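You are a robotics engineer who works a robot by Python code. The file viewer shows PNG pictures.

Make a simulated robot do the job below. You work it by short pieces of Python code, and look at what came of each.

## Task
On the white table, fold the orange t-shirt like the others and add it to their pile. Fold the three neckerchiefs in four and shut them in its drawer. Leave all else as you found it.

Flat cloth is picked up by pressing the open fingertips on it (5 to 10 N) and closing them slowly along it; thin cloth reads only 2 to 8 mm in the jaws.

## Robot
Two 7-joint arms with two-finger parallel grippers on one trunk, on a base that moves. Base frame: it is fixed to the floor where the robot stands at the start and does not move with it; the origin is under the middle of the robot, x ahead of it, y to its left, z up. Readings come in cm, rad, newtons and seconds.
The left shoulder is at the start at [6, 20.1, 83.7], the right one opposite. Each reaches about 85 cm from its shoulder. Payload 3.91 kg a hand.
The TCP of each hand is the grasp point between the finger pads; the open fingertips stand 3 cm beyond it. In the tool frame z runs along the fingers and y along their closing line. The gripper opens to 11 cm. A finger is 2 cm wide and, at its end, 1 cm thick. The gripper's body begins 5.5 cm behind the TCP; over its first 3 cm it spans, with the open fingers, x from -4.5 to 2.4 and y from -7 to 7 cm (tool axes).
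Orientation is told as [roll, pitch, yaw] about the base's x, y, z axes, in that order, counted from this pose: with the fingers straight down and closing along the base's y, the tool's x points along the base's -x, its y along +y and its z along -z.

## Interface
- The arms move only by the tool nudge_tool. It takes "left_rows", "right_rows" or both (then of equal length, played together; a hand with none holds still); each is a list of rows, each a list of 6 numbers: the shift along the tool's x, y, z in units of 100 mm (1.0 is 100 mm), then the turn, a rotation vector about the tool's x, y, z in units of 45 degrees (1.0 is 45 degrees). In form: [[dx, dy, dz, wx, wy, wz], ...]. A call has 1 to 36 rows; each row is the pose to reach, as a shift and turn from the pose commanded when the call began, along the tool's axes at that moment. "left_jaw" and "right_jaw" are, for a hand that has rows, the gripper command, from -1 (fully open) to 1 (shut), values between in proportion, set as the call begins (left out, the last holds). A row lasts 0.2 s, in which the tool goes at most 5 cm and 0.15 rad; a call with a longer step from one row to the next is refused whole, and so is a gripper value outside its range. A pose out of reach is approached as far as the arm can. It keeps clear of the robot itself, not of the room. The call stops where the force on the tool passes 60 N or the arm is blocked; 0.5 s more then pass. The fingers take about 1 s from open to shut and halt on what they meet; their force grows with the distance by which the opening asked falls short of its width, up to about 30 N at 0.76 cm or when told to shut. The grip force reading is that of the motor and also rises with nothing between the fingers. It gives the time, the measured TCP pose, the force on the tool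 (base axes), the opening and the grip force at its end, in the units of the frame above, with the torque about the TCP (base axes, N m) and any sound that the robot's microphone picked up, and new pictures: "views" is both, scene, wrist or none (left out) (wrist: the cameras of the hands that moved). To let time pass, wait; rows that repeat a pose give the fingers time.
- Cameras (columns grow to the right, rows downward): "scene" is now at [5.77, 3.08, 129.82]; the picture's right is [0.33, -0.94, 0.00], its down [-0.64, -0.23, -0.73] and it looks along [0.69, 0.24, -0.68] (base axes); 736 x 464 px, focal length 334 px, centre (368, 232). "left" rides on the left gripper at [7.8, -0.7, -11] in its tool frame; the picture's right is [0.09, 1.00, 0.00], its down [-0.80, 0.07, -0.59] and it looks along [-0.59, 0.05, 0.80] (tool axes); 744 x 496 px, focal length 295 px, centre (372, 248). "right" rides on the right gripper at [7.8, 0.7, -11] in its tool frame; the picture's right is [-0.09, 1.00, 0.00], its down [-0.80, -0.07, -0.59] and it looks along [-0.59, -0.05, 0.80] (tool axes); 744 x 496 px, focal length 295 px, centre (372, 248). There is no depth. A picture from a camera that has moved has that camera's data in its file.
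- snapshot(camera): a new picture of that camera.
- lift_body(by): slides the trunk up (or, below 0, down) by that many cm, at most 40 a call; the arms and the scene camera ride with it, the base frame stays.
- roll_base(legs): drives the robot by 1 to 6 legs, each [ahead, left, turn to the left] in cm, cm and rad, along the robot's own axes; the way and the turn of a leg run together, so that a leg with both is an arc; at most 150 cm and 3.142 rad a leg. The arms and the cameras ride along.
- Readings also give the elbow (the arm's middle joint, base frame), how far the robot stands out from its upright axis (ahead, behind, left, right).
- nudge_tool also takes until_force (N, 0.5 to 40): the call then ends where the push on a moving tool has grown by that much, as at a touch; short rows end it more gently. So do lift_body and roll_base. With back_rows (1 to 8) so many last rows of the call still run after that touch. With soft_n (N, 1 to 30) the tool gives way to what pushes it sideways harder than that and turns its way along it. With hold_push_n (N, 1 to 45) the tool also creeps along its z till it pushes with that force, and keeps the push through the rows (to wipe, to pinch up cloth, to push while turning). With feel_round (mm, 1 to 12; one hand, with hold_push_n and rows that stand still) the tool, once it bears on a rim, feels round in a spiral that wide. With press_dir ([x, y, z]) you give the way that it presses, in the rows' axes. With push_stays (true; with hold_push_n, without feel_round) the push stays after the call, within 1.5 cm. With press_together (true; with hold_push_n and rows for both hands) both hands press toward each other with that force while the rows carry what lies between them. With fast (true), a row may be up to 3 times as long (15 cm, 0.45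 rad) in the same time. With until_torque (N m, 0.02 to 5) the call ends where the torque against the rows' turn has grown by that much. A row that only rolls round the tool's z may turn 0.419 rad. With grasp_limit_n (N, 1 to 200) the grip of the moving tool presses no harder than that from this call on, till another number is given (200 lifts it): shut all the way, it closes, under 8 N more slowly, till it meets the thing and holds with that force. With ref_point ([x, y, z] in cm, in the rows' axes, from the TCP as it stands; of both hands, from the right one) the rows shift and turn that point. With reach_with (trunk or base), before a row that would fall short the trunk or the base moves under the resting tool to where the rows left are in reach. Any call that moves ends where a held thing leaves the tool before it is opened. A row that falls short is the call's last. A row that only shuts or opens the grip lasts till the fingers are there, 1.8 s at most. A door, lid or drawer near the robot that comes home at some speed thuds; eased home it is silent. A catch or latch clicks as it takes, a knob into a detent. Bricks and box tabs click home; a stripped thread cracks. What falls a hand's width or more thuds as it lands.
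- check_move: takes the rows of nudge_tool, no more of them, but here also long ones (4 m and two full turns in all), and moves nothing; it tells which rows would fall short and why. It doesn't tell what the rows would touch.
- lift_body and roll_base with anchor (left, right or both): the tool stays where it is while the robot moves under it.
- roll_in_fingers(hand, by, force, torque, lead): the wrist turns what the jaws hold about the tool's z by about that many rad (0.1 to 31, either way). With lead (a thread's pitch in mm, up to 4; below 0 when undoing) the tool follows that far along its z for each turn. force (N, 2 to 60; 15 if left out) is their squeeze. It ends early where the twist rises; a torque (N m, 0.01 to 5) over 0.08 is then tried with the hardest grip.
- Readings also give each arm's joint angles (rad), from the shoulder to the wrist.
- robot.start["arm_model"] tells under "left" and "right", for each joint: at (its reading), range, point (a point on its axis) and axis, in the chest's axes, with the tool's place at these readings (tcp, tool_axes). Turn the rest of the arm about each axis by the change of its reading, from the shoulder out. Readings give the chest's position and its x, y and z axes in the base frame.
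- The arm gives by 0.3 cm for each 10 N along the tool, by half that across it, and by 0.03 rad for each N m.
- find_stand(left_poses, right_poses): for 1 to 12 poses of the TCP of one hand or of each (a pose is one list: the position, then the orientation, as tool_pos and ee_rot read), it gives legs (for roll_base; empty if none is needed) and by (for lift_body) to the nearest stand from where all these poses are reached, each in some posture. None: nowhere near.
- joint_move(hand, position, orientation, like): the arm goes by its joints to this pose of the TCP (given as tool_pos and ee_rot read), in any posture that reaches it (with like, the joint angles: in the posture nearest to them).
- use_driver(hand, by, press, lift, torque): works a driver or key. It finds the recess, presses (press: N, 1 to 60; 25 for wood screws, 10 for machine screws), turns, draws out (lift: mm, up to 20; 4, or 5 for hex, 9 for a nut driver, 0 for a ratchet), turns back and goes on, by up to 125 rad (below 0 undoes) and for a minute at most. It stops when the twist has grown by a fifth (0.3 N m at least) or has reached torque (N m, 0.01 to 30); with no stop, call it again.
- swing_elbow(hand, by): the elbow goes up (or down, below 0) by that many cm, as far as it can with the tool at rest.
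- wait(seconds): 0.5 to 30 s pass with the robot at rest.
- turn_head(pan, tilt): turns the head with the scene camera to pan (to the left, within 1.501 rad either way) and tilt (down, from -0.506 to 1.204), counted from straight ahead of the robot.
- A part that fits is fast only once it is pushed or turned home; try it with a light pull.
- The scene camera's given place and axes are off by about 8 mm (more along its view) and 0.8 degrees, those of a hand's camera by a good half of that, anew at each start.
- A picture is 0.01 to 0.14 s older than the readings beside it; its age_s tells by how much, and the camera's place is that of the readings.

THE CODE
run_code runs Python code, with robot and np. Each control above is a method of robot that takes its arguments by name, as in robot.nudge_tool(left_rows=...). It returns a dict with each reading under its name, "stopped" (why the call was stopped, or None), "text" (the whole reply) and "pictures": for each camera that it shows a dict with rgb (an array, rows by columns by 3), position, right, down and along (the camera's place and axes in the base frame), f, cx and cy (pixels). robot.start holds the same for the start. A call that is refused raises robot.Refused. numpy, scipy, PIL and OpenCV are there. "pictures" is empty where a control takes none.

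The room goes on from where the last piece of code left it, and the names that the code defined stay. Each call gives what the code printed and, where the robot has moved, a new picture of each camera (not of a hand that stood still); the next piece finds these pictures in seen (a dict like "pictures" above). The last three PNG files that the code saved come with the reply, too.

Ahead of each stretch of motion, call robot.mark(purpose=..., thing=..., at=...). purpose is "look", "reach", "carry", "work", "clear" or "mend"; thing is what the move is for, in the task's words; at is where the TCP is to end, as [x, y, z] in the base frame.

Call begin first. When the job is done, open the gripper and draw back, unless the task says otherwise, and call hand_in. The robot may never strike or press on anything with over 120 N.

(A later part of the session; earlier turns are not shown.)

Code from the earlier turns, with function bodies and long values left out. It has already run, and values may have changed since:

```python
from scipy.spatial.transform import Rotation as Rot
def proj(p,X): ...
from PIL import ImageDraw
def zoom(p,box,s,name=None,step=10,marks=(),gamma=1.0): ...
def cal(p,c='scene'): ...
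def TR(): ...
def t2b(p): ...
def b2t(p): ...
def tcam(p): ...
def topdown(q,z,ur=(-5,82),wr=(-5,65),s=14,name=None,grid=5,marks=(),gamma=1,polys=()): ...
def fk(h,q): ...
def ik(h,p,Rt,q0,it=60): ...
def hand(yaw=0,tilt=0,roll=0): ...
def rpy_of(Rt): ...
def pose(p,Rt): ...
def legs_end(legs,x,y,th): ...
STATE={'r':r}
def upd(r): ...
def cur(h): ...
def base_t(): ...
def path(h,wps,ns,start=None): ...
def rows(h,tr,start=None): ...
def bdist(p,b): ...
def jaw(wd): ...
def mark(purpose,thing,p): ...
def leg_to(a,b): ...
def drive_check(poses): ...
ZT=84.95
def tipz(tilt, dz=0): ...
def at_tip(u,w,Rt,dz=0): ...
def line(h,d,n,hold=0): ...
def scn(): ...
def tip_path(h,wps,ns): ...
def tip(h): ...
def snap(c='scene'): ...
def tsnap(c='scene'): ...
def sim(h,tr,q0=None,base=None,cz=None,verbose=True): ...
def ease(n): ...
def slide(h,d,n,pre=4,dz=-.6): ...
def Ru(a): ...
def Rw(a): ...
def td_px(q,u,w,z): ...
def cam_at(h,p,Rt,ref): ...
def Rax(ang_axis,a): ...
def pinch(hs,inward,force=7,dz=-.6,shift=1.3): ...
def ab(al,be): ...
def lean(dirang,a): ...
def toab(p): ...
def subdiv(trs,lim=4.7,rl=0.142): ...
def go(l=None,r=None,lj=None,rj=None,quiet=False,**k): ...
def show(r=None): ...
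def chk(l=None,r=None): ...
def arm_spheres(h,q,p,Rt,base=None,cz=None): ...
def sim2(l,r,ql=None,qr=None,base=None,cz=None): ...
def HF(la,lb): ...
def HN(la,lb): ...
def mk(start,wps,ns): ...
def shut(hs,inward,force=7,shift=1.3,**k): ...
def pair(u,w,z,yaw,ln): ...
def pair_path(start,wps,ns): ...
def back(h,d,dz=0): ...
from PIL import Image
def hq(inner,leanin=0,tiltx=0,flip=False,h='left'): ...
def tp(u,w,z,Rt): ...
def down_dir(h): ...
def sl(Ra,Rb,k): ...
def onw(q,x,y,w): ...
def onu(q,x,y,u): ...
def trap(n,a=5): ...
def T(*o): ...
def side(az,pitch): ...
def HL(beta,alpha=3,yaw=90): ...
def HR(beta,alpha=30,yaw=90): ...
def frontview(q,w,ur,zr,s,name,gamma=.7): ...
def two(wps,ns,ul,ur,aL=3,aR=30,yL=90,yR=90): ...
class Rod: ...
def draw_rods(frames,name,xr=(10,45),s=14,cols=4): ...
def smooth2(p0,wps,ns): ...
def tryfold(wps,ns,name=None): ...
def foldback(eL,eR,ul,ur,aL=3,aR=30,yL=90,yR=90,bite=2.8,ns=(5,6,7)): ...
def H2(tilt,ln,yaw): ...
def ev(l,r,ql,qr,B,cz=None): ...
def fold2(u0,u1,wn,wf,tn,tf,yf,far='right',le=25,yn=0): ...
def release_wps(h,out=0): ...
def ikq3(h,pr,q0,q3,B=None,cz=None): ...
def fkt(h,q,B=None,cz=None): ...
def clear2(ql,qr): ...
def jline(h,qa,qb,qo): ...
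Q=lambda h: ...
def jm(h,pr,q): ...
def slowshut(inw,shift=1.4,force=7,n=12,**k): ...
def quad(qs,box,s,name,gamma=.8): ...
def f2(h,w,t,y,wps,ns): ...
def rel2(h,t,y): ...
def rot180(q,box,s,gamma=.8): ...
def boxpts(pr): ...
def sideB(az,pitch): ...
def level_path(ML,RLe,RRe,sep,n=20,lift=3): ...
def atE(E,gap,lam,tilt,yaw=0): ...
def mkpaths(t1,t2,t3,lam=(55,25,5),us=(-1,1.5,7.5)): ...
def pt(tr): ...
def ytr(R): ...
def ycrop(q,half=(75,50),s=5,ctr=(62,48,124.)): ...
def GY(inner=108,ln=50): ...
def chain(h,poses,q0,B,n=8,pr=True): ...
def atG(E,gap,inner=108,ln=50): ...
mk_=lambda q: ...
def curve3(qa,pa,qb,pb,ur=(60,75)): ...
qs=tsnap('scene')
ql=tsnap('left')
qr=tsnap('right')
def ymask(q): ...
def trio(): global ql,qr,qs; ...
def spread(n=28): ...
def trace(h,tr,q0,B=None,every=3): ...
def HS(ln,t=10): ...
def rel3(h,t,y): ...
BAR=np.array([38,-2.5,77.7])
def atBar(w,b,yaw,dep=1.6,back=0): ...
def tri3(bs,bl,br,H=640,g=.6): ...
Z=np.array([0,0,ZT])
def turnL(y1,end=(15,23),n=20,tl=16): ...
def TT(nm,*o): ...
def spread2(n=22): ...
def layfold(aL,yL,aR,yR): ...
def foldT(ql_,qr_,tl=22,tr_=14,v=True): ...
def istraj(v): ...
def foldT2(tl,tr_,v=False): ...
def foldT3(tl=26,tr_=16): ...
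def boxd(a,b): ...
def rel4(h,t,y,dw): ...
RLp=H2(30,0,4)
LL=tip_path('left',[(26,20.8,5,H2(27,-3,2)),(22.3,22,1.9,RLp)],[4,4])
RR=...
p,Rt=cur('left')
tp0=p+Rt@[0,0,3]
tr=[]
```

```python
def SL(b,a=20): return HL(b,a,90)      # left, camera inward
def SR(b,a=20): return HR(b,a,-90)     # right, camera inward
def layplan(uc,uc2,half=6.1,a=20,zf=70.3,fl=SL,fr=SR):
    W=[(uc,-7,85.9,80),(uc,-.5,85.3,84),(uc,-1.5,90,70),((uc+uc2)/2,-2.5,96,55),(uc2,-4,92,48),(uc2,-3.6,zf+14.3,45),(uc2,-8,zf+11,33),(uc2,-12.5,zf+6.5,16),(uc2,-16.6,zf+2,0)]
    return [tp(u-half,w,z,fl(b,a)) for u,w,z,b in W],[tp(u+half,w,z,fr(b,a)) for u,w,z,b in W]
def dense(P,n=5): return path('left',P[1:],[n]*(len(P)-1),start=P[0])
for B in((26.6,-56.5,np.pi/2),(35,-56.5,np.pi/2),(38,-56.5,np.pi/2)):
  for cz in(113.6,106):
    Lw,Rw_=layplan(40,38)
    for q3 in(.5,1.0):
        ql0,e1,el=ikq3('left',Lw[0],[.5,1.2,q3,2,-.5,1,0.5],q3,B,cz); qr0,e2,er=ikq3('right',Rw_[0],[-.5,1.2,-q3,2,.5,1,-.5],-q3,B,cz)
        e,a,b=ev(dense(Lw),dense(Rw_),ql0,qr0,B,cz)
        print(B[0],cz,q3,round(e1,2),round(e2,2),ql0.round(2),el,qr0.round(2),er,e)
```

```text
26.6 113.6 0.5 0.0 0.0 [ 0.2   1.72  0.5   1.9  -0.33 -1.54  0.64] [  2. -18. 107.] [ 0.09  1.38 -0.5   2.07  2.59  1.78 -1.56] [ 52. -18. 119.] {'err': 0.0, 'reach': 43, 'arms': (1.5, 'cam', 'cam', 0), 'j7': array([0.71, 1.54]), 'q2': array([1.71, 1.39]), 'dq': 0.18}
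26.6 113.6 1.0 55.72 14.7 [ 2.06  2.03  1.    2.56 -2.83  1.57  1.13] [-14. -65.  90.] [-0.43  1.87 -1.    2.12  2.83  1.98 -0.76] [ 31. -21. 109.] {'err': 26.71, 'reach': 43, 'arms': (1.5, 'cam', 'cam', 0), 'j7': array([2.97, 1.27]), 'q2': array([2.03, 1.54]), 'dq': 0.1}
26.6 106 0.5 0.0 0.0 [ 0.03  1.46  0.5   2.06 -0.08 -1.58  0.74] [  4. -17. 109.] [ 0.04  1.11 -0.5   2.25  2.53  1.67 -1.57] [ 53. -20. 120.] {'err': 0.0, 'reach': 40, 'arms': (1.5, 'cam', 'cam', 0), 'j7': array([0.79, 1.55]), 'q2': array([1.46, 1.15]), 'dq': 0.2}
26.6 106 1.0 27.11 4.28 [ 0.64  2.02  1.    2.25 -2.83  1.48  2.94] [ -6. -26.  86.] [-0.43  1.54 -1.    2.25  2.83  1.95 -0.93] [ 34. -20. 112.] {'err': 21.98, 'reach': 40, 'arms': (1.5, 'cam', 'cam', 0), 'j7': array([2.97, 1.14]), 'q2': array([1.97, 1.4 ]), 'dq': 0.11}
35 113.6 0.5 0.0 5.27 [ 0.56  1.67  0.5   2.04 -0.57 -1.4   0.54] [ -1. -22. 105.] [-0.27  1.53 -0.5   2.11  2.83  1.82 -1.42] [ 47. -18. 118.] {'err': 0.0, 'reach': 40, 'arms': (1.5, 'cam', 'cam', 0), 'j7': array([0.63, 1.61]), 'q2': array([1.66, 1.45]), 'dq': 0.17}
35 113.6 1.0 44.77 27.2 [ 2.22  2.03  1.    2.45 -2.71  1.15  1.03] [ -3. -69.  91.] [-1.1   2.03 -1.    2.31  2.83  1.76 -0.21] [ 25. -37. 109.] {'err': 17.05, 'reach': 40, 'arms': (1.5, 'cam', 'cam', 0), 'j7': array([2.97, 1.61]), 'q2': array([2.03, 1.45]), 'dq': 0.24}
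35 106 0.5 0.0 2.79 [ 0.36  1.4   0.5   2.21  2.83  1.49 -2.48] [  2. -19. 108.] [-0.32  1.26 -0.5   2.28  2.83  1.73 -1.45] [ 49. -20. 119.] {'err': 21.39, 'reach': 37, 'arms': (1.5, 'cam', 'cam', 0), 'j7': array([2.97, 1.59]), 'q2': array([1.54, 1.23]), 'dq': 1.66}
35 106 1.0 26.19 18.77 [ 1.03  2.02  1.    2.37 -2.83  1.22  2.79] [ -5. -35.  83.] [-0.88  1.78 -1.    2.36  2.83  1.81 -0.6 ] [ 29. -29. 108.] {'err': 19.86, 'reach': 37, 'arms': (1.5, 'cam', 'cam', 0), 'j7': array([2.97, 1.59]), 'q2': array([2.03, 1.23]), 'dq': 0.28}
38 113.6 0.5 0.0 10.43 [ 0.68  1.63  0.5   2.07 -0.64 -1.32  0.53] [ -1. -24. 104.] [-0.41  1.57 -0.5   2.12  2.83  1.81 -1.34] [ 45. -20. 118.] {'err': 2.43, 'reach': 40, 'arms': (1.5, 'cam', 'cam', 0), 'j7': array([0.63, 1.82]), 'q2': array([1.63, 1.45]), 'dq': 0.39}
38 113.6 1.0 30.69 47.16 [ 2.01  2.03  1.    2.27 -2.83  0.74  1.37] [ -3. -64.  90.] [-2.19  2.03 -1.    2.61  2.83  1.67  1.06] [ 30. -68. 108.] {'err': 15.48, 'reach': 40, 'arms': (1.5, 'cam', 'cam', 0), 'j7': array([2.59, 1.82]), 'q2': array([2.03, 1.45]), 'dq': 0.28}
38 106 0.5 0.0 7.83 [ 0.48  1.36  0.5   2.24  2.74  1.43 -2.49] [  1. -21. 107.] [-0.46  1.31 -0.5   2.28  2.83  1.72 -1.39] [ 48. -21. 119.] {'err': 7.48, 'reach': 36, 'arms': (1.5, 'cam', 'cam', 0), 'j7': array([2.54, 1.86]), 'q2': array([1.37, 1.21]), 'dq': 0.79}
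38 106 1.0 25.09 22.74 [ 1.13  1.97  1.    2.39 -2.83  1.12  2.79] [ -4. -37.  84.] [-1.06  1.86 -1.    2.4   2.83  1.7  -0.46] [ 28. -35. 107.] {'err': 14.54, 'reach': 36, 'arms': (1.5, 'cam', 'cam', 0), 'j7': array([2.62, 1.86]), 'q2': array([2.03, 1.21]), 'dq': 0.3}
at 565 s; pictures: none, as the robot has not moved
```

```python
for B in((30,-56.5,np.pi/2),(35,-56.5,np.pi/2),(38,-56.5,np.pi/2)):
  for cz in(113.6,108):
    Lw,Rw_=layplan(40,38)
    for q3 in(.5,.9):
        ql0,e1,el=ikq3('left',Lw[0],[.5,1.6,q3,2,-.5,-1.4,0.5],q3,B,cz); qr0,e2,er=ikq3('right',Rw_[0],[-.5,1.6,-q3,2,.5,-1.4,1.0],-q3,B,cz)
        e,a,b=ev(dense(Lw),dense(Rw_),ql0,qr0,B,cz)
        print(B[0],cz,q3,round(e1,2),round(e2,2),ql0.round(2),el,qr0.round(2),er,e,a.round(2),b.round(2))
print(STATE['r']['text'])
```

```text
30 113.6 0.5 0.0 0.0 [ 0.35  1.7   0.5   1.97 -0.43 -1.5   0.59] [  1. -19. 106.] [-0.05  1.44 -0.5   2.09 -0.4  -1.81  1.62] [ 50. -17. 118.] {'err': 9.33, 'reach': 42, 'arms': (1.5, 'cam', 'cam', 0), 'j7': array([0.67, 2.97]), 'q2': array([1.7 , 1.45]), 'dq': 0.26} [ 0.28  1.45  0.53  1.76  1.49 -0.53 -0.11] [-0.31  1.35 -0.67  1.85 -1.57 -0.65  2.97]
30 113.6 0.9 10.82 0.0 [ 1.04  2.03  0.9   1.99 -0.7  -0.99 -0.25] [-10. -35.  91.] [-0.52  1.84 -0.9   2.09  0.14 -1.9   2.31] [ 32. -22. 111.] {'err': 9.33, 'reach': 42, 'arms': (1.5, 'cam', 'cam', 0), 'j7': array([0.35, 2.97]), 'q2': array([2.03, 1.84]), 'dq': 0.26} [ 0.71  1.92  1.09  1.76  1.11 -1.2  -0.35] [-0.31  1.35 -0.67  1.85 -1.57 -0.65  2.97]
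30 108 0.5 0.0 0.0 [ 0.21  1.51  0.5   2.09 -0.24 -1.56  0.67] [  3. -18. 108.] [-0.09  1.25 -0.5   2.23 -0.45 -1.75  1.6 ] [ 51. -19. 119.] {'err': 0.0, 'reach': 39, 'arms': (1.5, 'cam', 'cam', 0), 'j7': array([0.73, 2.76]), 'q2': array([1.51, 1.27]), 'dq': 0.3} [ 0.2   1.28  0.52  1.85  1.68 -0.5  -0.15] [ 0.55  1.06  0.43  1.94 -1.15  0.41  2.36]
30 108 0.9 0.0 0.0 [ 0.74  1.98  0.9   2.09 -0.52 -1.26 -0.04] [ -5. -28.  88.] [-0.51  1.6  -0.9   2.23 -0.06 -1.9   2.2 ] [ 34. -21. 113.] {'err': 12.31, 'reach': 39, 'arms': (1.5, 'cam', 'cam', 0), 'j7': array([0.32, 2.97]), 'q2': array([1.96, 1.6 ]), 'dq': 0.26} [ 0.7   1.92  1.24  1.85  1.14 -1.37 -0.32] [-0.53  1.33 -0.91  1.94 -1.57 -0.87  2.97]
35 113.6 0.5 0.0 0.0 [ 0.56  1.67  0.5   2.04 -0.57 -1.4   0.54] [ -1. -22. 105.] [-0.28  1.53 -0.5   2.1  -0.16 -1.82  1.73] [ 47. -18. 118.] {'err': 0.0, 'reach': 40, 'arms': (1.5, 'cam', 'cam', 0), 'j7': array([0.63, 2.57]), 'q2': array([1.66, 1.53]), 'dq': 0.17} [ 0.26  1.32  0.35  1.81  1.63 -0.34 -0.23] [ 0.27  1.22  0.18  1.85 -1.16  0.19  2.52]
35 113.6 0.9 10.09 0.0 [ 1.29  2.03  0.9   2.06 -0.65 -0.8  -0.38] [ -7. -42.  90.] [-0.84  2.01 -0.9   2.1   0.41 -1.71  2.53] [ 29. -30. 108.] {'err': 11.27, 'reach': 40, 'arms': (1.5, 'cam', 'cam', 0), 'j7': array([0.41, 2.97]), 'q2': array([2.03, 2.02]), 'dq': 0.23} [ 0.81  1.79  1.02  1.81  1.19 -1.12 -0.41] [-0.34  1.33 -0.52  1.85 -1.57 -0.51  2.97]
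35 108 0.5 0.0 0.0 [ 0.41  1.47  0.5   2.17 -0.38 -1.48  0.62] [  1. -20. 107.] [-0.31  1.34 -0.5   2.24 -0.21 -1.76  1.7 ] [ 48. -19. 119.] {'err': 0.0, 'reach': 38, 'arms': (1.5, 'cam', 'cam', 0), 'j7': array([0.7 , 2.48]), 'q2': array([1.47, 1.35]), 'dq': 0.2} [ 0.21  1.16  0.37  1.9   1.85 -0.35 -0.35] [ 0.26  1.07  0.24  1.94 -0.98  0.26  2.4 ]
35 108 0.9 0.0 0.0 [ 0.96  1.95  0.9   2.17 -0.54 -1.11 -0.11] [ -5. -33.  87.] [-0.79  1.75 -0.9   2.24  0.2  -1.76  2.39] [ 31. -27. 111.] {'err': 0.0, 'reach': 38, 'arms': (1.5, 'cam', 'cam', 0), 'j7': array([0.38, 2.97]), 'q2': array([1.95, 1.76]), 'dq': 0.44} [ 0.81  1.78  1.17  1.9   1.24 -1.28 -0.38] [ 0.38  1.1   0.38  1.94 -1.22  0.37  2.57]
38 113.6 0.5 0.0 0.0 [ 0.68  1.63  0.5   2.07 -0.64 -1.32  0.53] [ -1. -24. 104.] [-0.42  1.58 -0.5   2.09 -0.01 -1.79  1.81] [ 45. -20. 118.] {'err': 0.0, 'reach': 40, 'arms': (1.5, 'cam', 'cam', 0), 'j7': array([0.63, 2.51]), 'q2': array([1.63, 1.59]), 'dq': 0.39} [ 0.24  1.26  0.23  1.84  1.79 -0.23 -0.39] [ 0.12  1.25  0.1   1.83 -1.01  0.12  2.49]
38 113.6 0.9 7.89 3.82 [ 1.38  2.03  0.9   2.08 -0.63 -0.71 -0.38] [ -5. -45.  89.] [-1.05  2.03 -0.9   2.09  0.54 -1.55  2.65] [ 28. -36. 109.] {'err': 0.0, 'reach': 40, 'arms': (1.5, 'cam', 'cam', 0), 'j7': array([0.45, 2.97]), 'q2': array([2.03, 2.03]), 'dq': 0.34} [ 0.84  1.69  0.96  1.84  1.26 -1.02 -0.45] [ 0.25  1.27  0.25  1.83 -1.37  0.24  2.76]
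38 108 0.5 0.0 0.0 [ 0.53  1.44  0.5   2.2  -0.46 -1.41  0.61] [  0. -22. 106.] [-0.46  1.38 -0.5   2.23 -0.06 -1.74  1.77] [ 47. -21. 119.] {'err': 0.0, 'reach': 37, 'arms': (1.5, 'cam', 'cam', 0), 'j7': array([0.69, 2.41]), 'q2': array([1.44, 1.4 ]), 'dq': 0.27} [-0.33  1.13 -0.36  1.93  1.24  0.34  0.52] [ 0.11  1.09  0.16  1.93 -0.84  0.2   2.36]
38 108 0.9 0.0 0.0 [ 1.07  1.91  0.9   2.2  -0.54 -1.02 -0.11] [ -5. -35.  88.] [-0.96  1.82 -0.9   2.23  0.32 -1.64  2.5 ] [ 30. -32. 109.] {'err': 0.0, 'reach': 37, 'arms': (1.5, 'cam', 'cam', 0), 'j7': array([0.42, 2.97]), 'q2': array([1.92, 1.85]), 'dq': 0.28} [ 0.84  1.64  1.1   1.93  1.32 -1.16 -0.42] [ 0.26  1.12  0.34  1.93 -1.21  0.33  2.66]
time_s: 565.4
left_tool_pos: [64.37, 17.96, 88.53]
left_ee_rot: [-0.03, -0.529, 2.021]
left_wrist_force: [0.0, 0.2, 2.6]
left_torque: [0.04, 0.22, -0.01]
left_gripper_width: 7.99
left_finger_force: 0.0
left_joint angles: [0.099, 1.119, 0.593, 2.142, -2.14, 1.047, 2.129]
left_elbow: [45.3, 2.3, 126.4]
right_tool_pos: [67.5, 36.03, 92.03]
right_ee_rot: [-0.114, 0.274, -1.239]
right_wrist_force: [-0.5, -0.1, 0.1]
right_torque: [0.01, -0.08, 0.0]
right_gripper_width: 0.18
right_finger_force: 0.0
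right_joint angles: [0.099, 1.056, 0.517, 1.503, 1.92, -0.78, 1.119]
right_elbow: [97.3, 24.7, 128.2]
left joints allow a turn about the tool's z of: [6.283, -1.745]
trunk travel left (down, up): [-58.1, 0.9]
robot x, y, heading: [85.32, -19.36, 1.994]
stands out: [64.0, 29.0, 36.0, 36.0]
chest position: [85.63, -18.97, 113.56]
chest axes: [[-0.4111, 0.9116, -0.0024], [-0.9116, -0.4111, 0.0], [-0.0009, 0.0022, 1.0]]
head pan, tilt: [0.0, 0.698]
at 565 s; pictures: none, as the robot has not moved
```

```python
for B in((32,-56.5,np.pi/2),(36,-56.5,np.pi/2),(39,-56.5,np.pi/2)):
  for cz in(113.6,108):
    Lw,Rw_=layplan(40,38)
    for q3 in(.3,.55):
        ql0,e1,el=ikq3('left',Lw[0],[.5,1.6,q3,2,-.5,-1.4,0.5],q3,B,cz); qr0,e2,er=ikq3('right',Rw_[0],[.5,1.6,q3,2,-.5,-1.4,1.0],q3,B,cz)
        e,a,b=ev(dense(Lw),dense(Rw_),ql0,qr0,B,cz)
        print(B[0],cz,q3,round(e1,2),round(e2,2),ql0.round(2),el,qr0.round(2),er,e,a.round(2),b.round(2))
```

```text
32 113.6 0.3 0.0 0.0 [ 0.16  1.58  0.3   2.   -0.32 -1.59  0.86] [  7. -17. 112.] [ 0.77  1.38  0.3   2.1  -0.81 -1.27  0.84] [ 76. -27. 112.] {'err': 0.0, 'reach': 41, 'arms': (1.5, 'cam', 'cam', 0), 'j7': array([0.92, 1.04]), 'q2': array([1.57, 1.41]), 'dq': 0.11} [-0.23  1.31 -0.1   1.78  1.08  0.11  0.7 ] [ 0.15  1.18 -0.05  1.85  0.37  0.12  1.04]
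32 113.6 0.55 0.0 0.0 [ 0.5   1.73  0.55  2.   -0.53 -1.42  0.49] [ -1. -21. 103.] [ 1.06  1.51  0.55  2.1  -0.87 -1.01  0.59] [ 81. -34. 106.] {'err': 0.0, 'reach': 41, 'arms': (1.5, 'cam', 'cam', 0), 'j7': array([0.58, 0.69]), 'q2': array([1.72, 1.55]), 'dq': 0.13} [ 0.39  1.47  0.6   1.78  1.45 -0.6  -0.17] [ 0.08  1.19 -0.12  1.85  0.82  0.16  0.63]
32 108 0.3 0.0 0.0 [ 0.05  1.4   0.3   2.12 -0.17 -1.6   0.92] [  8. -17. 113.] [ 0.67  1.2   0.3   2.23 -0.69 -1.3   0.89] [ 75. -26. 113.] {'err': 0.0, 'reach': 39, 'arms': (1.5, 'cam', 'cam', 0), 'j7': array([0.97, 1.13]), 'q2': array([1.4 , 1.24]), 'dq': 0.11} [-0.39  1.16 -0.23  1.87  1.08  0.24  0.8 ] [ 0.07  1.02 -0.08  1.95  0.33  0.19  1.13]
32 108 0.55 0.0 0.0 [ 0.35  1.54  0.55  2.12 -0.33 -1.51  0.58] [  1. -19. 105.] [ 0.94  1.31  0.55  2.23 -0.72 -1.1   0.64] [ 80. -31. 107.] {'err': 0.0, 'reach': 39, 'arms': (1.5, 'cam', 'cam', 0), 'j7': array([0.65, 0.76]), 'q2': array([1.53, 1.36]), 'dq': 0.13} [ 0.29  1.28  0.57  1.87  1.64 -0.55 -0.19] [-0.03  1.03 -0.19  1.95  0.75  0.24  0.76]
36 113.6 0.3 0.0 0.0 [ 0.33  1.54  0.3   2.05 -0.46 -1.53  0.81] [  5. -19. 111.] [ 0.64  1.44  0.3   2.1  -0.7  -1.36  0.79] [ 76. -24. 111.] {'err': 0.0, 'reach': 40, 'arms': (1.5, 'cam', 'cam', 0), 'j7': array([0.89, 0.9 ]), 'q2': array([1.54, 1.46]), 'dq': 0.11} [-0.09  1.26 -0.07  1.82  0.87  0.09  0.77] [ 0.03  1.22 -0.06  1.84  0.62  0.09  0.9 ]
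36 113.6 0.55 0.0 0.0 [ 0.67  1.7   0.55  2.05 -0.62 -1.32  0.46] [ -2. -24. 103.] [ 0.95  1.58  0.55  2.1  -0.78 -1.11  0.51] [ 82. -31. 104.] {'err': 0.0, 'reach': 40, 'arms': (1.5, 'cam', 'cam', 0), 'j7': array([0.56, 0.61]), 'q2': array([1.69, 1.61]), 'dq': 0.18} [ 0.37  1.35  0.45  1.82  1.56 -0.44 -0.25] [-0.11  1.24 -0.22  1.84  1.27  0.22  0.35]
36 108 0.3 0.0 0.0 [ 0.21  1.36  0.3   2.18 -0.31 -1.56  0.88] [  7. -18. 112.] [ 0.53  1.26  0.3   2.23 -0.57 -1.4   0.85] [ 75. -23. 112.] {'err': 0.0, 'reach': 38, 'arms': (1.5, 'cam', 'cam', 0), 'j7': array([0.94, 1.  ]), 'q2': array([1.37, 1.29]), 'dq': 0.11} [-0.22  1.11 -0.16  1.91  0.86  0.19  0.86] [-0.07  1.06 -0.12  1.94  0.6   0.18  1.  ]
36 108 0.55 0.0 0.0 [ 0.51  1.5   0.55  2.18 -0.43 -1.43  0.55] [ -0. -21. 105.] [ 0.81  1.39  0.55  2.23 -0.62 -1.21  0.57] [ 81. -28. 106.] {'err': 0.0, 'reach': 38, 'arms': (1.5, 'cam', 'cam', 0), 'j7': array([0.63, 0.66]), 'q2': array([1.49, 1.41]), 'dq': 0.15} [ 0.29  1.17  0.44  1.91  1.78 -0.41 -0.34] [-0.23  1.09 -0.31  1.94  1.12  0.3   0.56]
39 113.6 0.3 0.0 0.0 [ 0.45  1.51  0.3   2.07 -0.55 -1.48  0.79] [  4. -20. 111.] [ 0.53  1.48  0.3   2.09 -0.61 -1.43  0.78] [ 76. -22. 111.] {'err': 0.0, 'reach': 40, 'arms': (1.5, 'cam', 'cam', 0), 'j7': array([0.87, 0.87]), 'q2': array([1.51, 1.49]), 'dq': 0.11} [ 0.    1.23 -0.06  1.84  0.71  0.09  0.84] [-0.06  1.25 -0.07  1.83  0.8   0.09  0.81]
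39 113.6 0.55 0.0 0.0 [ 0.79  1.66  0.55  2.07 -0.68 -1.24  0.46] [ -2. -27. 103.] [ 0.85  1.63  0.55  2.09 -0.72 -1.19  0.47] [ 82. -28. 103.] {'err': 0.0, 'reach': 40, 'arms': (1.5, 'cam', 'cam', 0), 'j7': array([0.56, 0.57]), 'q2': array([1.67, 1.64]), 'dq': 0.26} [ 0.28  1.26  0.26  1.84  1.78 -0.25 -0.42] [ 0.27  1.29  0.3   1.83  1.69 -0.29 -0.31]
39 108 0.3 0.0 0.0 [ 0.33  1.33  0.3   2.21 -0.41 -1.51  0.86] [  6. -20. 112.] [ 0.41  1.3   0.3   2.22 -0.47 -1.47  0.85] [ 75. -21. 112.] {'err': 0.0, 'reach': 37, 'arms': (1.5, 'cam', 'cam', 0), 'j7': array([0.94, 0.95]), 'q2': array([1.34, 1.32]), 'dq': 0.11} [-0.11  1.07 -0.13  1.93  0.7   0.18  0.93] [-0.18  1.1  -0.15  1.92  0.79  0.18  0.91]
39 108 0.55 0.0 0.0 [ 0.63  1.46  0.55  2.21 -0.51 -1.35  0.54] [ -1. -24. 105.] [ 0.7   1.43  0.55  2.22 -0.55 -1.3   0.55] [ 81. -25. 105.] {'err': 0.0, 'reach': 37, 'arms': (1.5, 'cam', 'cam', 0), 'j7': array([0.63, 0.63]), 'q2': array([1.47, 1.45]), 'dq': 0.32} [ 0.31  1.12  0.36  1.93  1.91 -0.35 -0.5 ] [ 0.24  1.14  0.34  1.92  1.9  -0.33 -0.44]
at 565 s; pictures: none, as the robot has not moved
```

```python
B4=(36,-56.5,np.pi/2)
LL=tip_path('left',[(22.6,18.8,4,H2(29,0,2)),(17,19,7,H2(26,4,5)),(10,20,9,H2(22,10,10))],[3,4,7])
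RR=tip_path('right',[(33,32.5,5.5,H2(18,-3,195)),(32,29,7,H2(24,0,228)),(29.2,25,7,H2(36,0,270))],[3,4,7])
e,a,b=ev(LL,RR,Q('left'),Q('right'),base_t()); print(e,a.round(2),b.round(2)); sim('right',RR); sim('left',LL)
print(len(subdiv({'left':LL,'right':RR})['left']))
st=fkt('right',b,B4); print('after roll right tip',(st[0]+st[1]@[0,0,3]-Z).round(1))
print(BAR)
P=[st,atBar(-2.5,42,270,back=6),atBar(-2.5,42,270),atBar(-6,38,270),atBar(-14,22,270),atBar(-22,6,270),atBar(-30,0,270)]
q=trace('right',dense(P,4),b,B4,every=4); print(q)
print(leg_to(base_t(),B4))
```

```text
{'err': 0.0, 'reach': 47, 'arms': (2.8, 'bo', 'bo', 4), 'j7': array([2.1 , 1.02]), 'q2': array([1.1 , 1.05]), 'dq': 0.08} [ 0.61  0.64  0.75  2.17 -1.53  0.56  1.48] [-0.14  0.93  0.4   1.99  1.19 -0.85  0.47]
right ikerr 0.00 reach 35..47 dq 0.10 j6 -0.85..-0.79 {} q [-0.14  0.93  0.4   1.99  1.19 -0.85  0.47]
left ikerr 0.00 reach 29..32 dq 0.07 j6 0.56..1.04 {} q [ 0.61  0.64  0.75  2.17 -1.53  0.56  1.48]
18
after roll right tip [38.5 -6.4  7. ]
[38.  -2.5 77.7]
   0 [-0.14  1.04  0.37  1.99  1.03 -0.88  0.6 ] [ 58. -22. 131.] 0.0
   4 [-0.1   1.33  0.28  1.85  0.7  -0.98  0.81] [ 56. -18. 122.] 0.0
   8 [-0.08  1.4   0.25  1.71  0.7  -0.89  0.76] [ 56. -17. 120.] 0.0
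   12 [-0.09  1.36  0.27  1.82  0.81 -0.88  0.73] [ 56. -18. 121.] 0.0
   16 [-0.11  1.29  0.31  1.95  1.12 -0.77  0.58] [ 56. -18. 124.] 0.0
   20 [-0.11  1.28  0.35  2.05  1.36 -0.71  0.47] [ 56. -18. 124.] 0.0
   23 [-0.13  1.32  0.37  2.16  1.32 -0.73  0.61] [ 55. -18. 123.] 0.0
(array([-0.13 ,  1.322,  0.373,  2.155,  1.323, -0.728,  0.606]), np.float64(0.16), np.float64(0.0))
[-31.350884492266854, -9.419149612514454, 0.0022963267948965527]
at 565 s; pictures: none, as the robot has not moved
```

```python
mark('clear','teal neckerchief',LL[-1][0])
r=go(LL,RR,rj=jaw(2.6),quiet=True)
if not r.get('stopped'):
    a0=tsnap('scene')
    legs=drive_check([B4])
    mark('reach','drawer handle',st[0])
    r=upd(robot.roll_base(legs=legs)); 
    r=upd(robot.turn_head(pan=0,tilt=.85)); show(r)
    trio(); topdown(a0,ZT,(5,55),(0,40),20,'t.png',grid=2)
    Image.fromarray(qs['rgb']).resize((1472,928),Image.BICUBIC).save('s.png')
```

```text
[-31.35  -9.42   0.  ] {'table': 2.1, 'shelf': 20.6, 'oven': 62.6, 'island': 10.5}
left tip [ 19.42 -11.61   8.73] ytr [ 15.  19. -15.] F [ 0.1  0.  -0.1] jaw 7.99 0.0 elb [ -3. -35. 136.] q [ 0.6   0.62  0.72  2.18 -1.52  0.53  1.48]
right tip [38.55 -6.4   7.02] ytr [-90.   0.  36.] F [-0.2  0.3  0.3] jaw 2.59 0.0 elb [ 59. -24. 134.] q [-0.17  0.93  0.39  2.    1.2  -0.85  0.48]
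t 573.8 base [ 36.668 -56.548   1.574] chest z 113.56
at 574 s; pictures: scene, right, left, t.png, s.png
```

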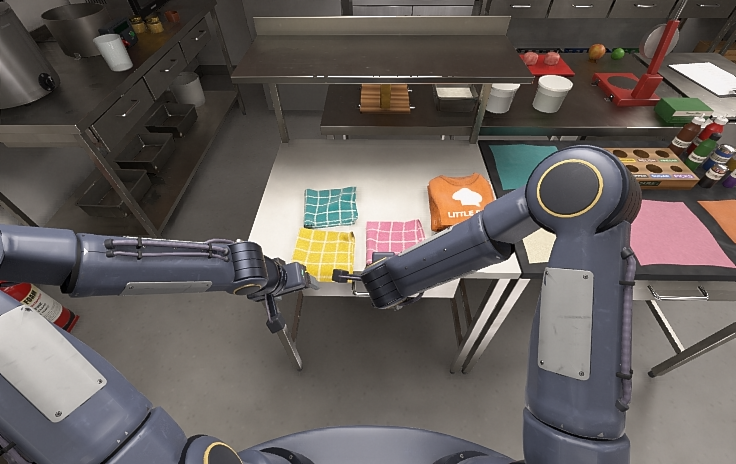

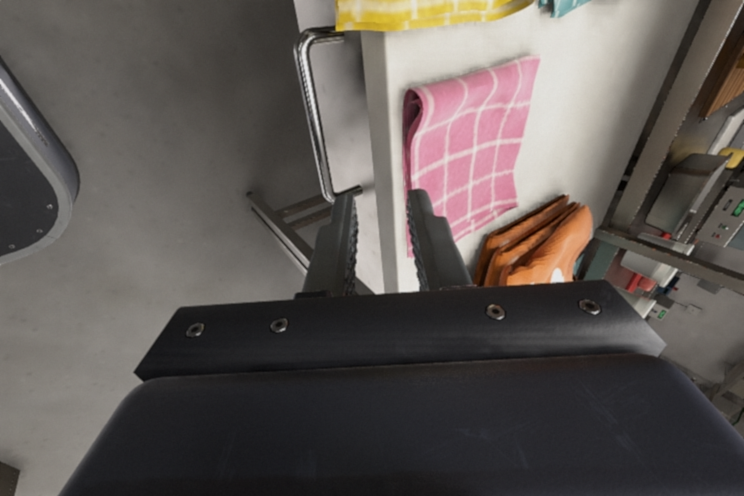

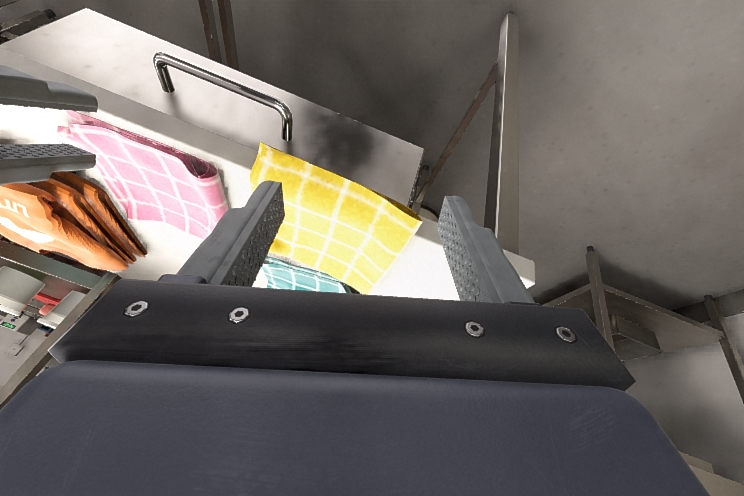

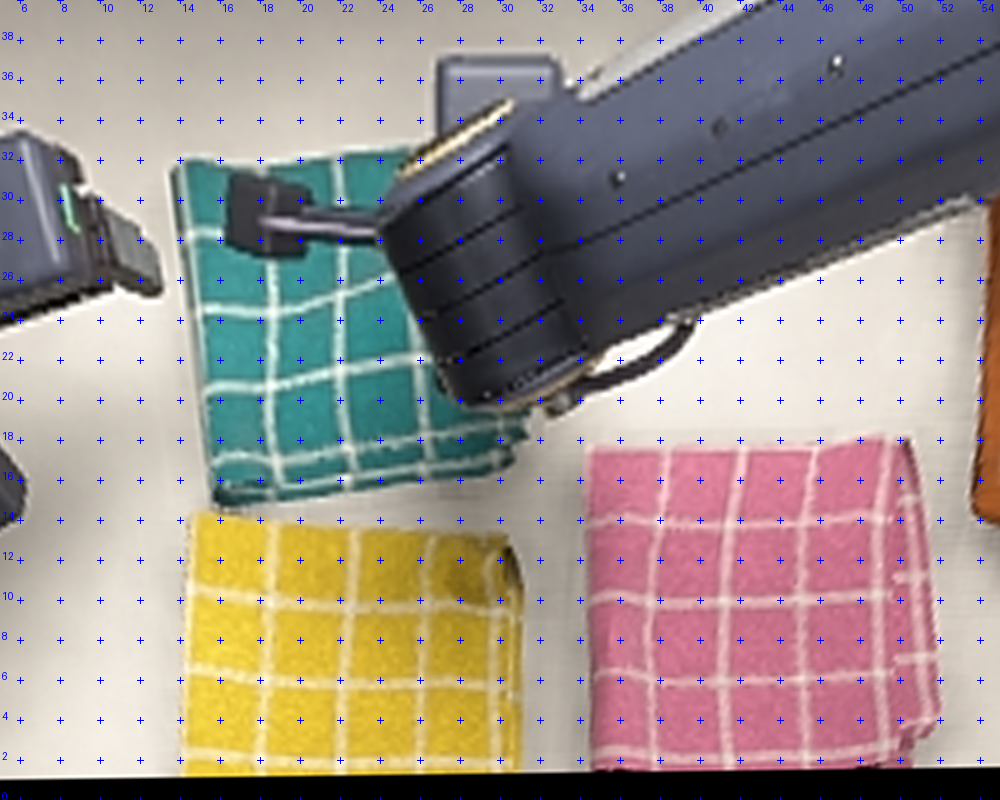

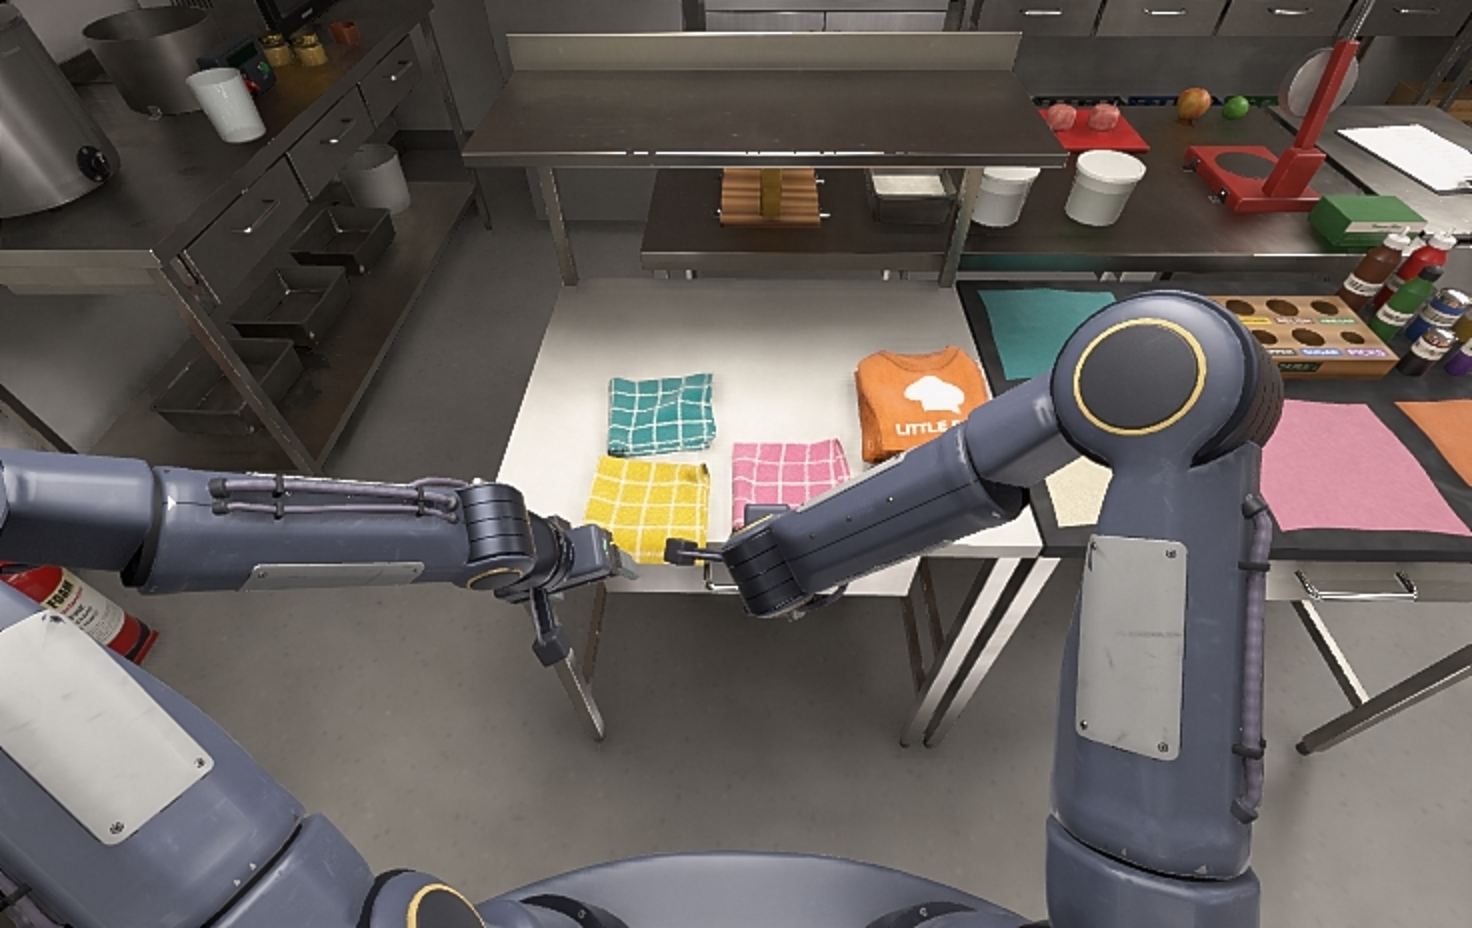

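```python
def ov(q,box,s,segs,g=.7):
    im=zoom(q,box,s,None,step=20,gamma=g); d=ImageDraw.Draw(im)
    for a,b in segs:
        pts=[proj(q,np.array(a,float)+(np.array(b,float)-a)*k) for k in np.linspace(0,1,8)]
        d.line([((p[0]-box[0])*s,(p[1]-box[1])*s) for p in pts],fill=(255,0,0),width=1)
    return im
segs=[((31.3,-2.5,77.7),(44.5,-2.5,77.7)),((31.3,-2.5,77.7),(31.3,1.1,77.7)),((44.5,-2.5,77.7),(44.5,1.1,77.7)),((0,0,ZT),(75.8,0,ZT)),((0,0,82.4),(75.8,0,82.4)),((15,1.1,69.5),(61,1.1,69.5)),((15,1.1,69.5),(15,1.1,82)),((61,1.1,69.5),(61,1.1,82))]
ov(ql,(30,0,450,240),3.4,segs,1).save('l.png'); ov(qr,(270,0,430,240),4,segs).save('r.png')
```

```text
at 574 s; pictures: l.png, r.png
```

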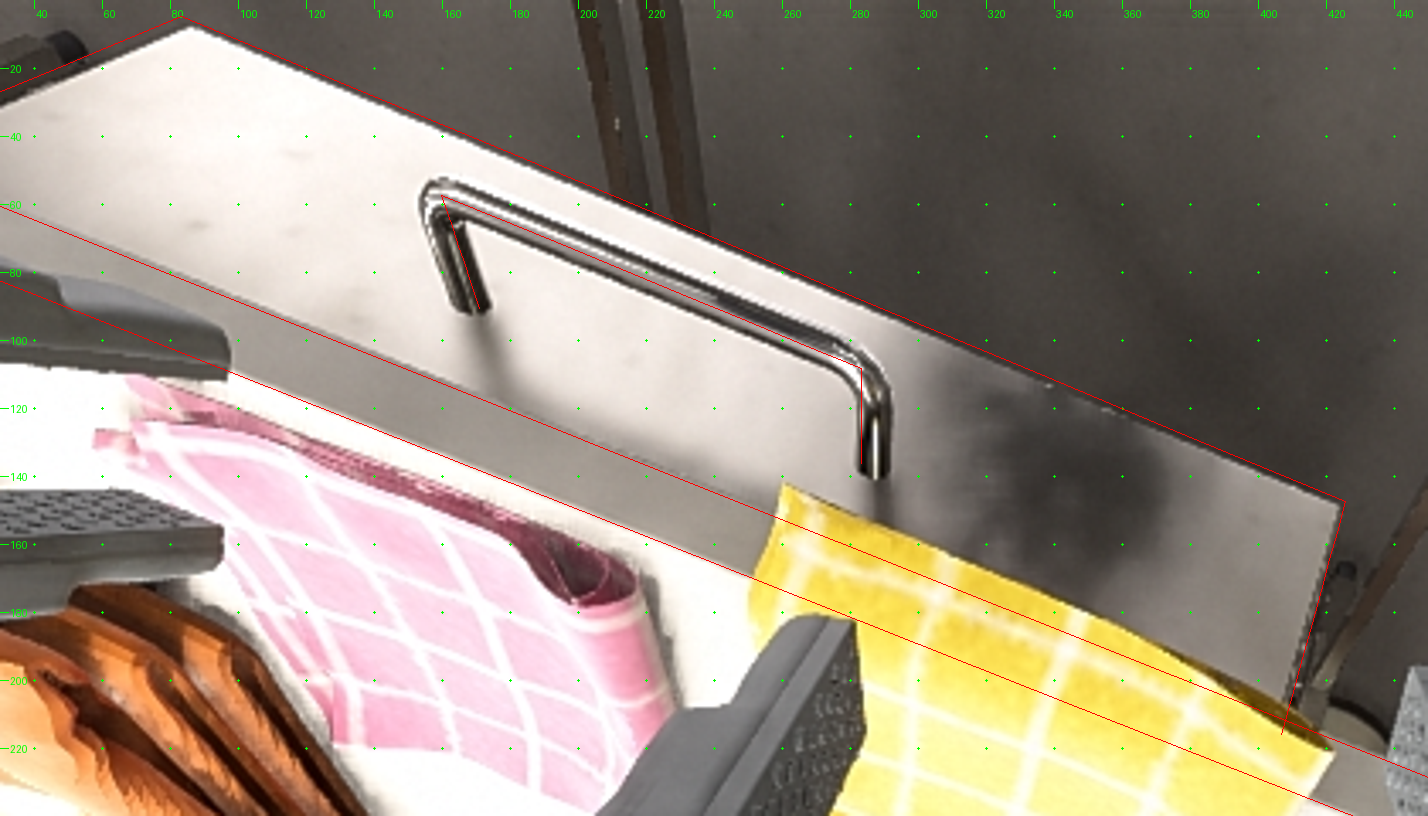

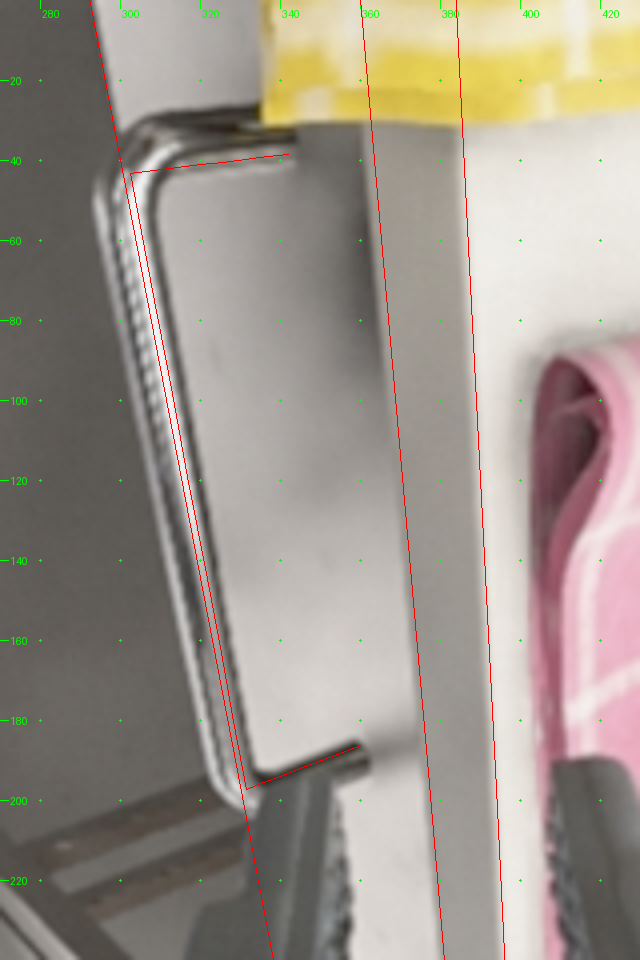

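```python
BAR=np.array([38,-2.65,77.7])
RR=path('right',[atBar(-2.65,42,270,back=6.5),atBar(-2.65,42,270)],[5,5])
sim2([cur('left')]*len(RR),RR)
mark('reach','drawer handle',RR[-1][0])
go(None,RR)
a=tsnap('right'); b=tsnap('left')
quad([a],(290,130,470,300),4,'a.png',gamma=.7); zoom(b,(30,0,450,240),3,'l.png',step=20)
```

```text
left ikerr 0.00 reach 30..30 dq 0.01 j6 0.53..0.53 {} q [ 0.6   0.63  0.72  2.17 -1.52  0.53  1.47]
right ikerr 0.00 reach 36..43 dq 0.12 j6 -1.00..-0.87 {'top': (3.4, 'body', 9)} q [-0.11  1.41  0.24  1.7   0.7  -0.9   0.79]
arms (3.2, 'bo', 'cam', 0) j7 [1.47 0.58] [1.47 0.84]
left tip [ 19.41 -11.62   8.73] ytr [ 15.  19. -15.] F [ 0.  -0.2 -0.3] jaw 7.99 0.1 elb [ -3. -35. 136.] q [ 0.6   0.62  0.72  2.18 -1.52  0.53  1.48]
right tip [37.99 -1.6  -8.45] ytr [-90.  -0.  42.] F [-0.5  0.7  0.2] jaw 2.59 0.0 elb [ 55. -17. 120.] q [-0.11  1.4   0.23  1.71  0.7  -0.9   0.8 ]
t 576.4 base [ 36.664 -56.557   1.574] chest z 113.56
at 576 s; pictures: scene, right, a.png, l.png
```

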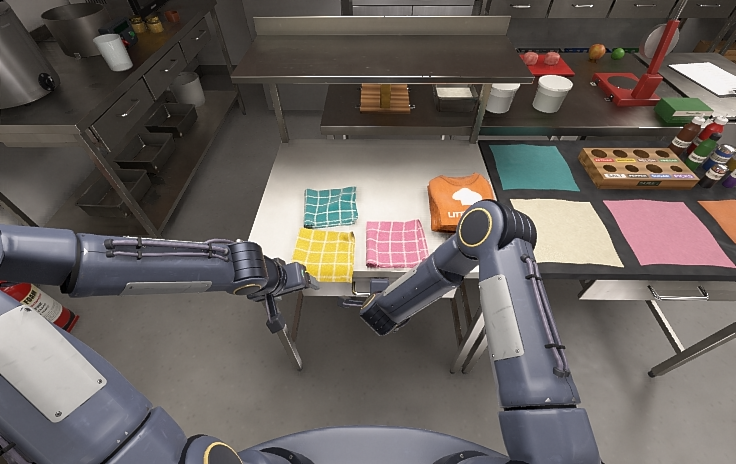

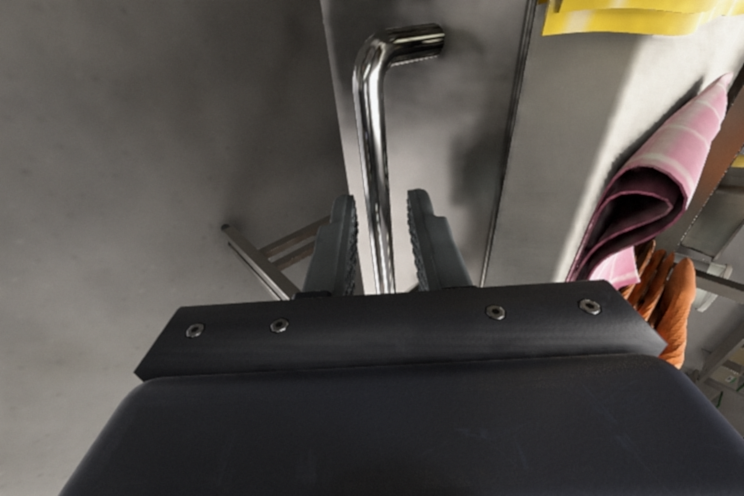

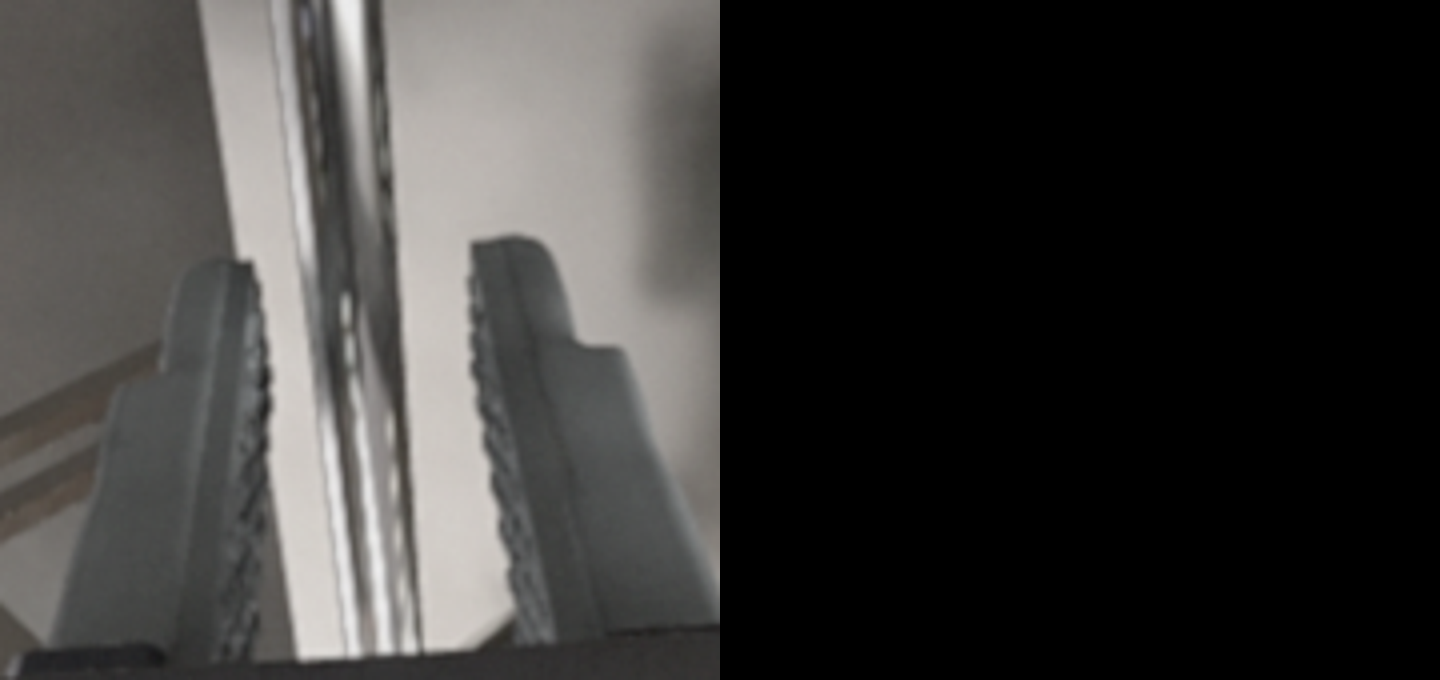

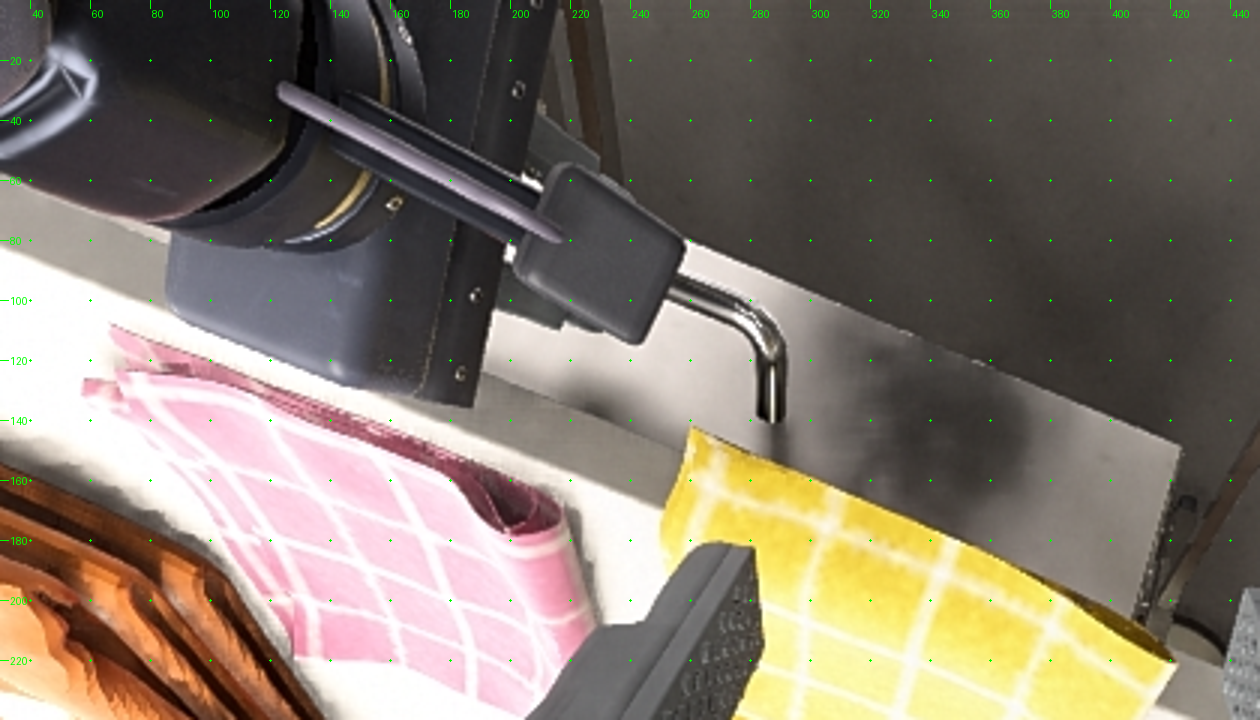

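```python
X=T((ql,260,142),(qr,335,30)); print(X-Z)
mark('work','drawer',atBar(-5.65,40,270)[0])
go(None,[cur('right')],rj=1,grasp_limit_n=15)
RR=path('right',[atBar(-5.65,39,270)],[5])
go(None,RR,until_force=30)
```

```text
[30.72 -3.06 83.93] [[-0.2, -0.6], [0.6, -0.7]]
[30.724 -3.059 -1.015]
left tip [ 19.4  -11.62   8.73] ytr [ 15.  19. -15.] F [ 0.2 -0.3 -0.2] jaw 7.99 0.0 elb [ -3. -35. 136.] q [ 0.6   0.62  0.72  2.18 -1.52  0.53  1.48]
right tip [37.97 -1.7  -8.44] ytr [-90.   0.  42.] F [-2.  -1.8  0.1] jaw 1.18 15.1 elb [ 55. -17. 120.] q [-0.11  1.4   0.23  1.71  0.69 -0.9   0.8 ]
t 578.1 base [ 36.664 -56.557   1.574] chest z 113.56
left tip [ 19.4  -11.61   8.73] ytr [ 15.  19. -15.] F [ 0.5 -0.2  0. ] jaw 7.99 0.1 elb [ -3. -35. 136.] q [ 0.6   0.62  0.72  2.18 -1.52  0.53  1.48]
right tip [37.98 -4.3  -8.47] ytr [-90.   0.  39.] F [-2.2  4.3  0.6] jaw 1.18 15.1 elb [ 55. -18. 121.] q [-0.12  1.39  0.24  1.78  0.73 -0.92  0.81]
t 579.6 base [ 36.673 -56.561   1.574] chest z 113.57
at 580 s; pictures: scene, right
```

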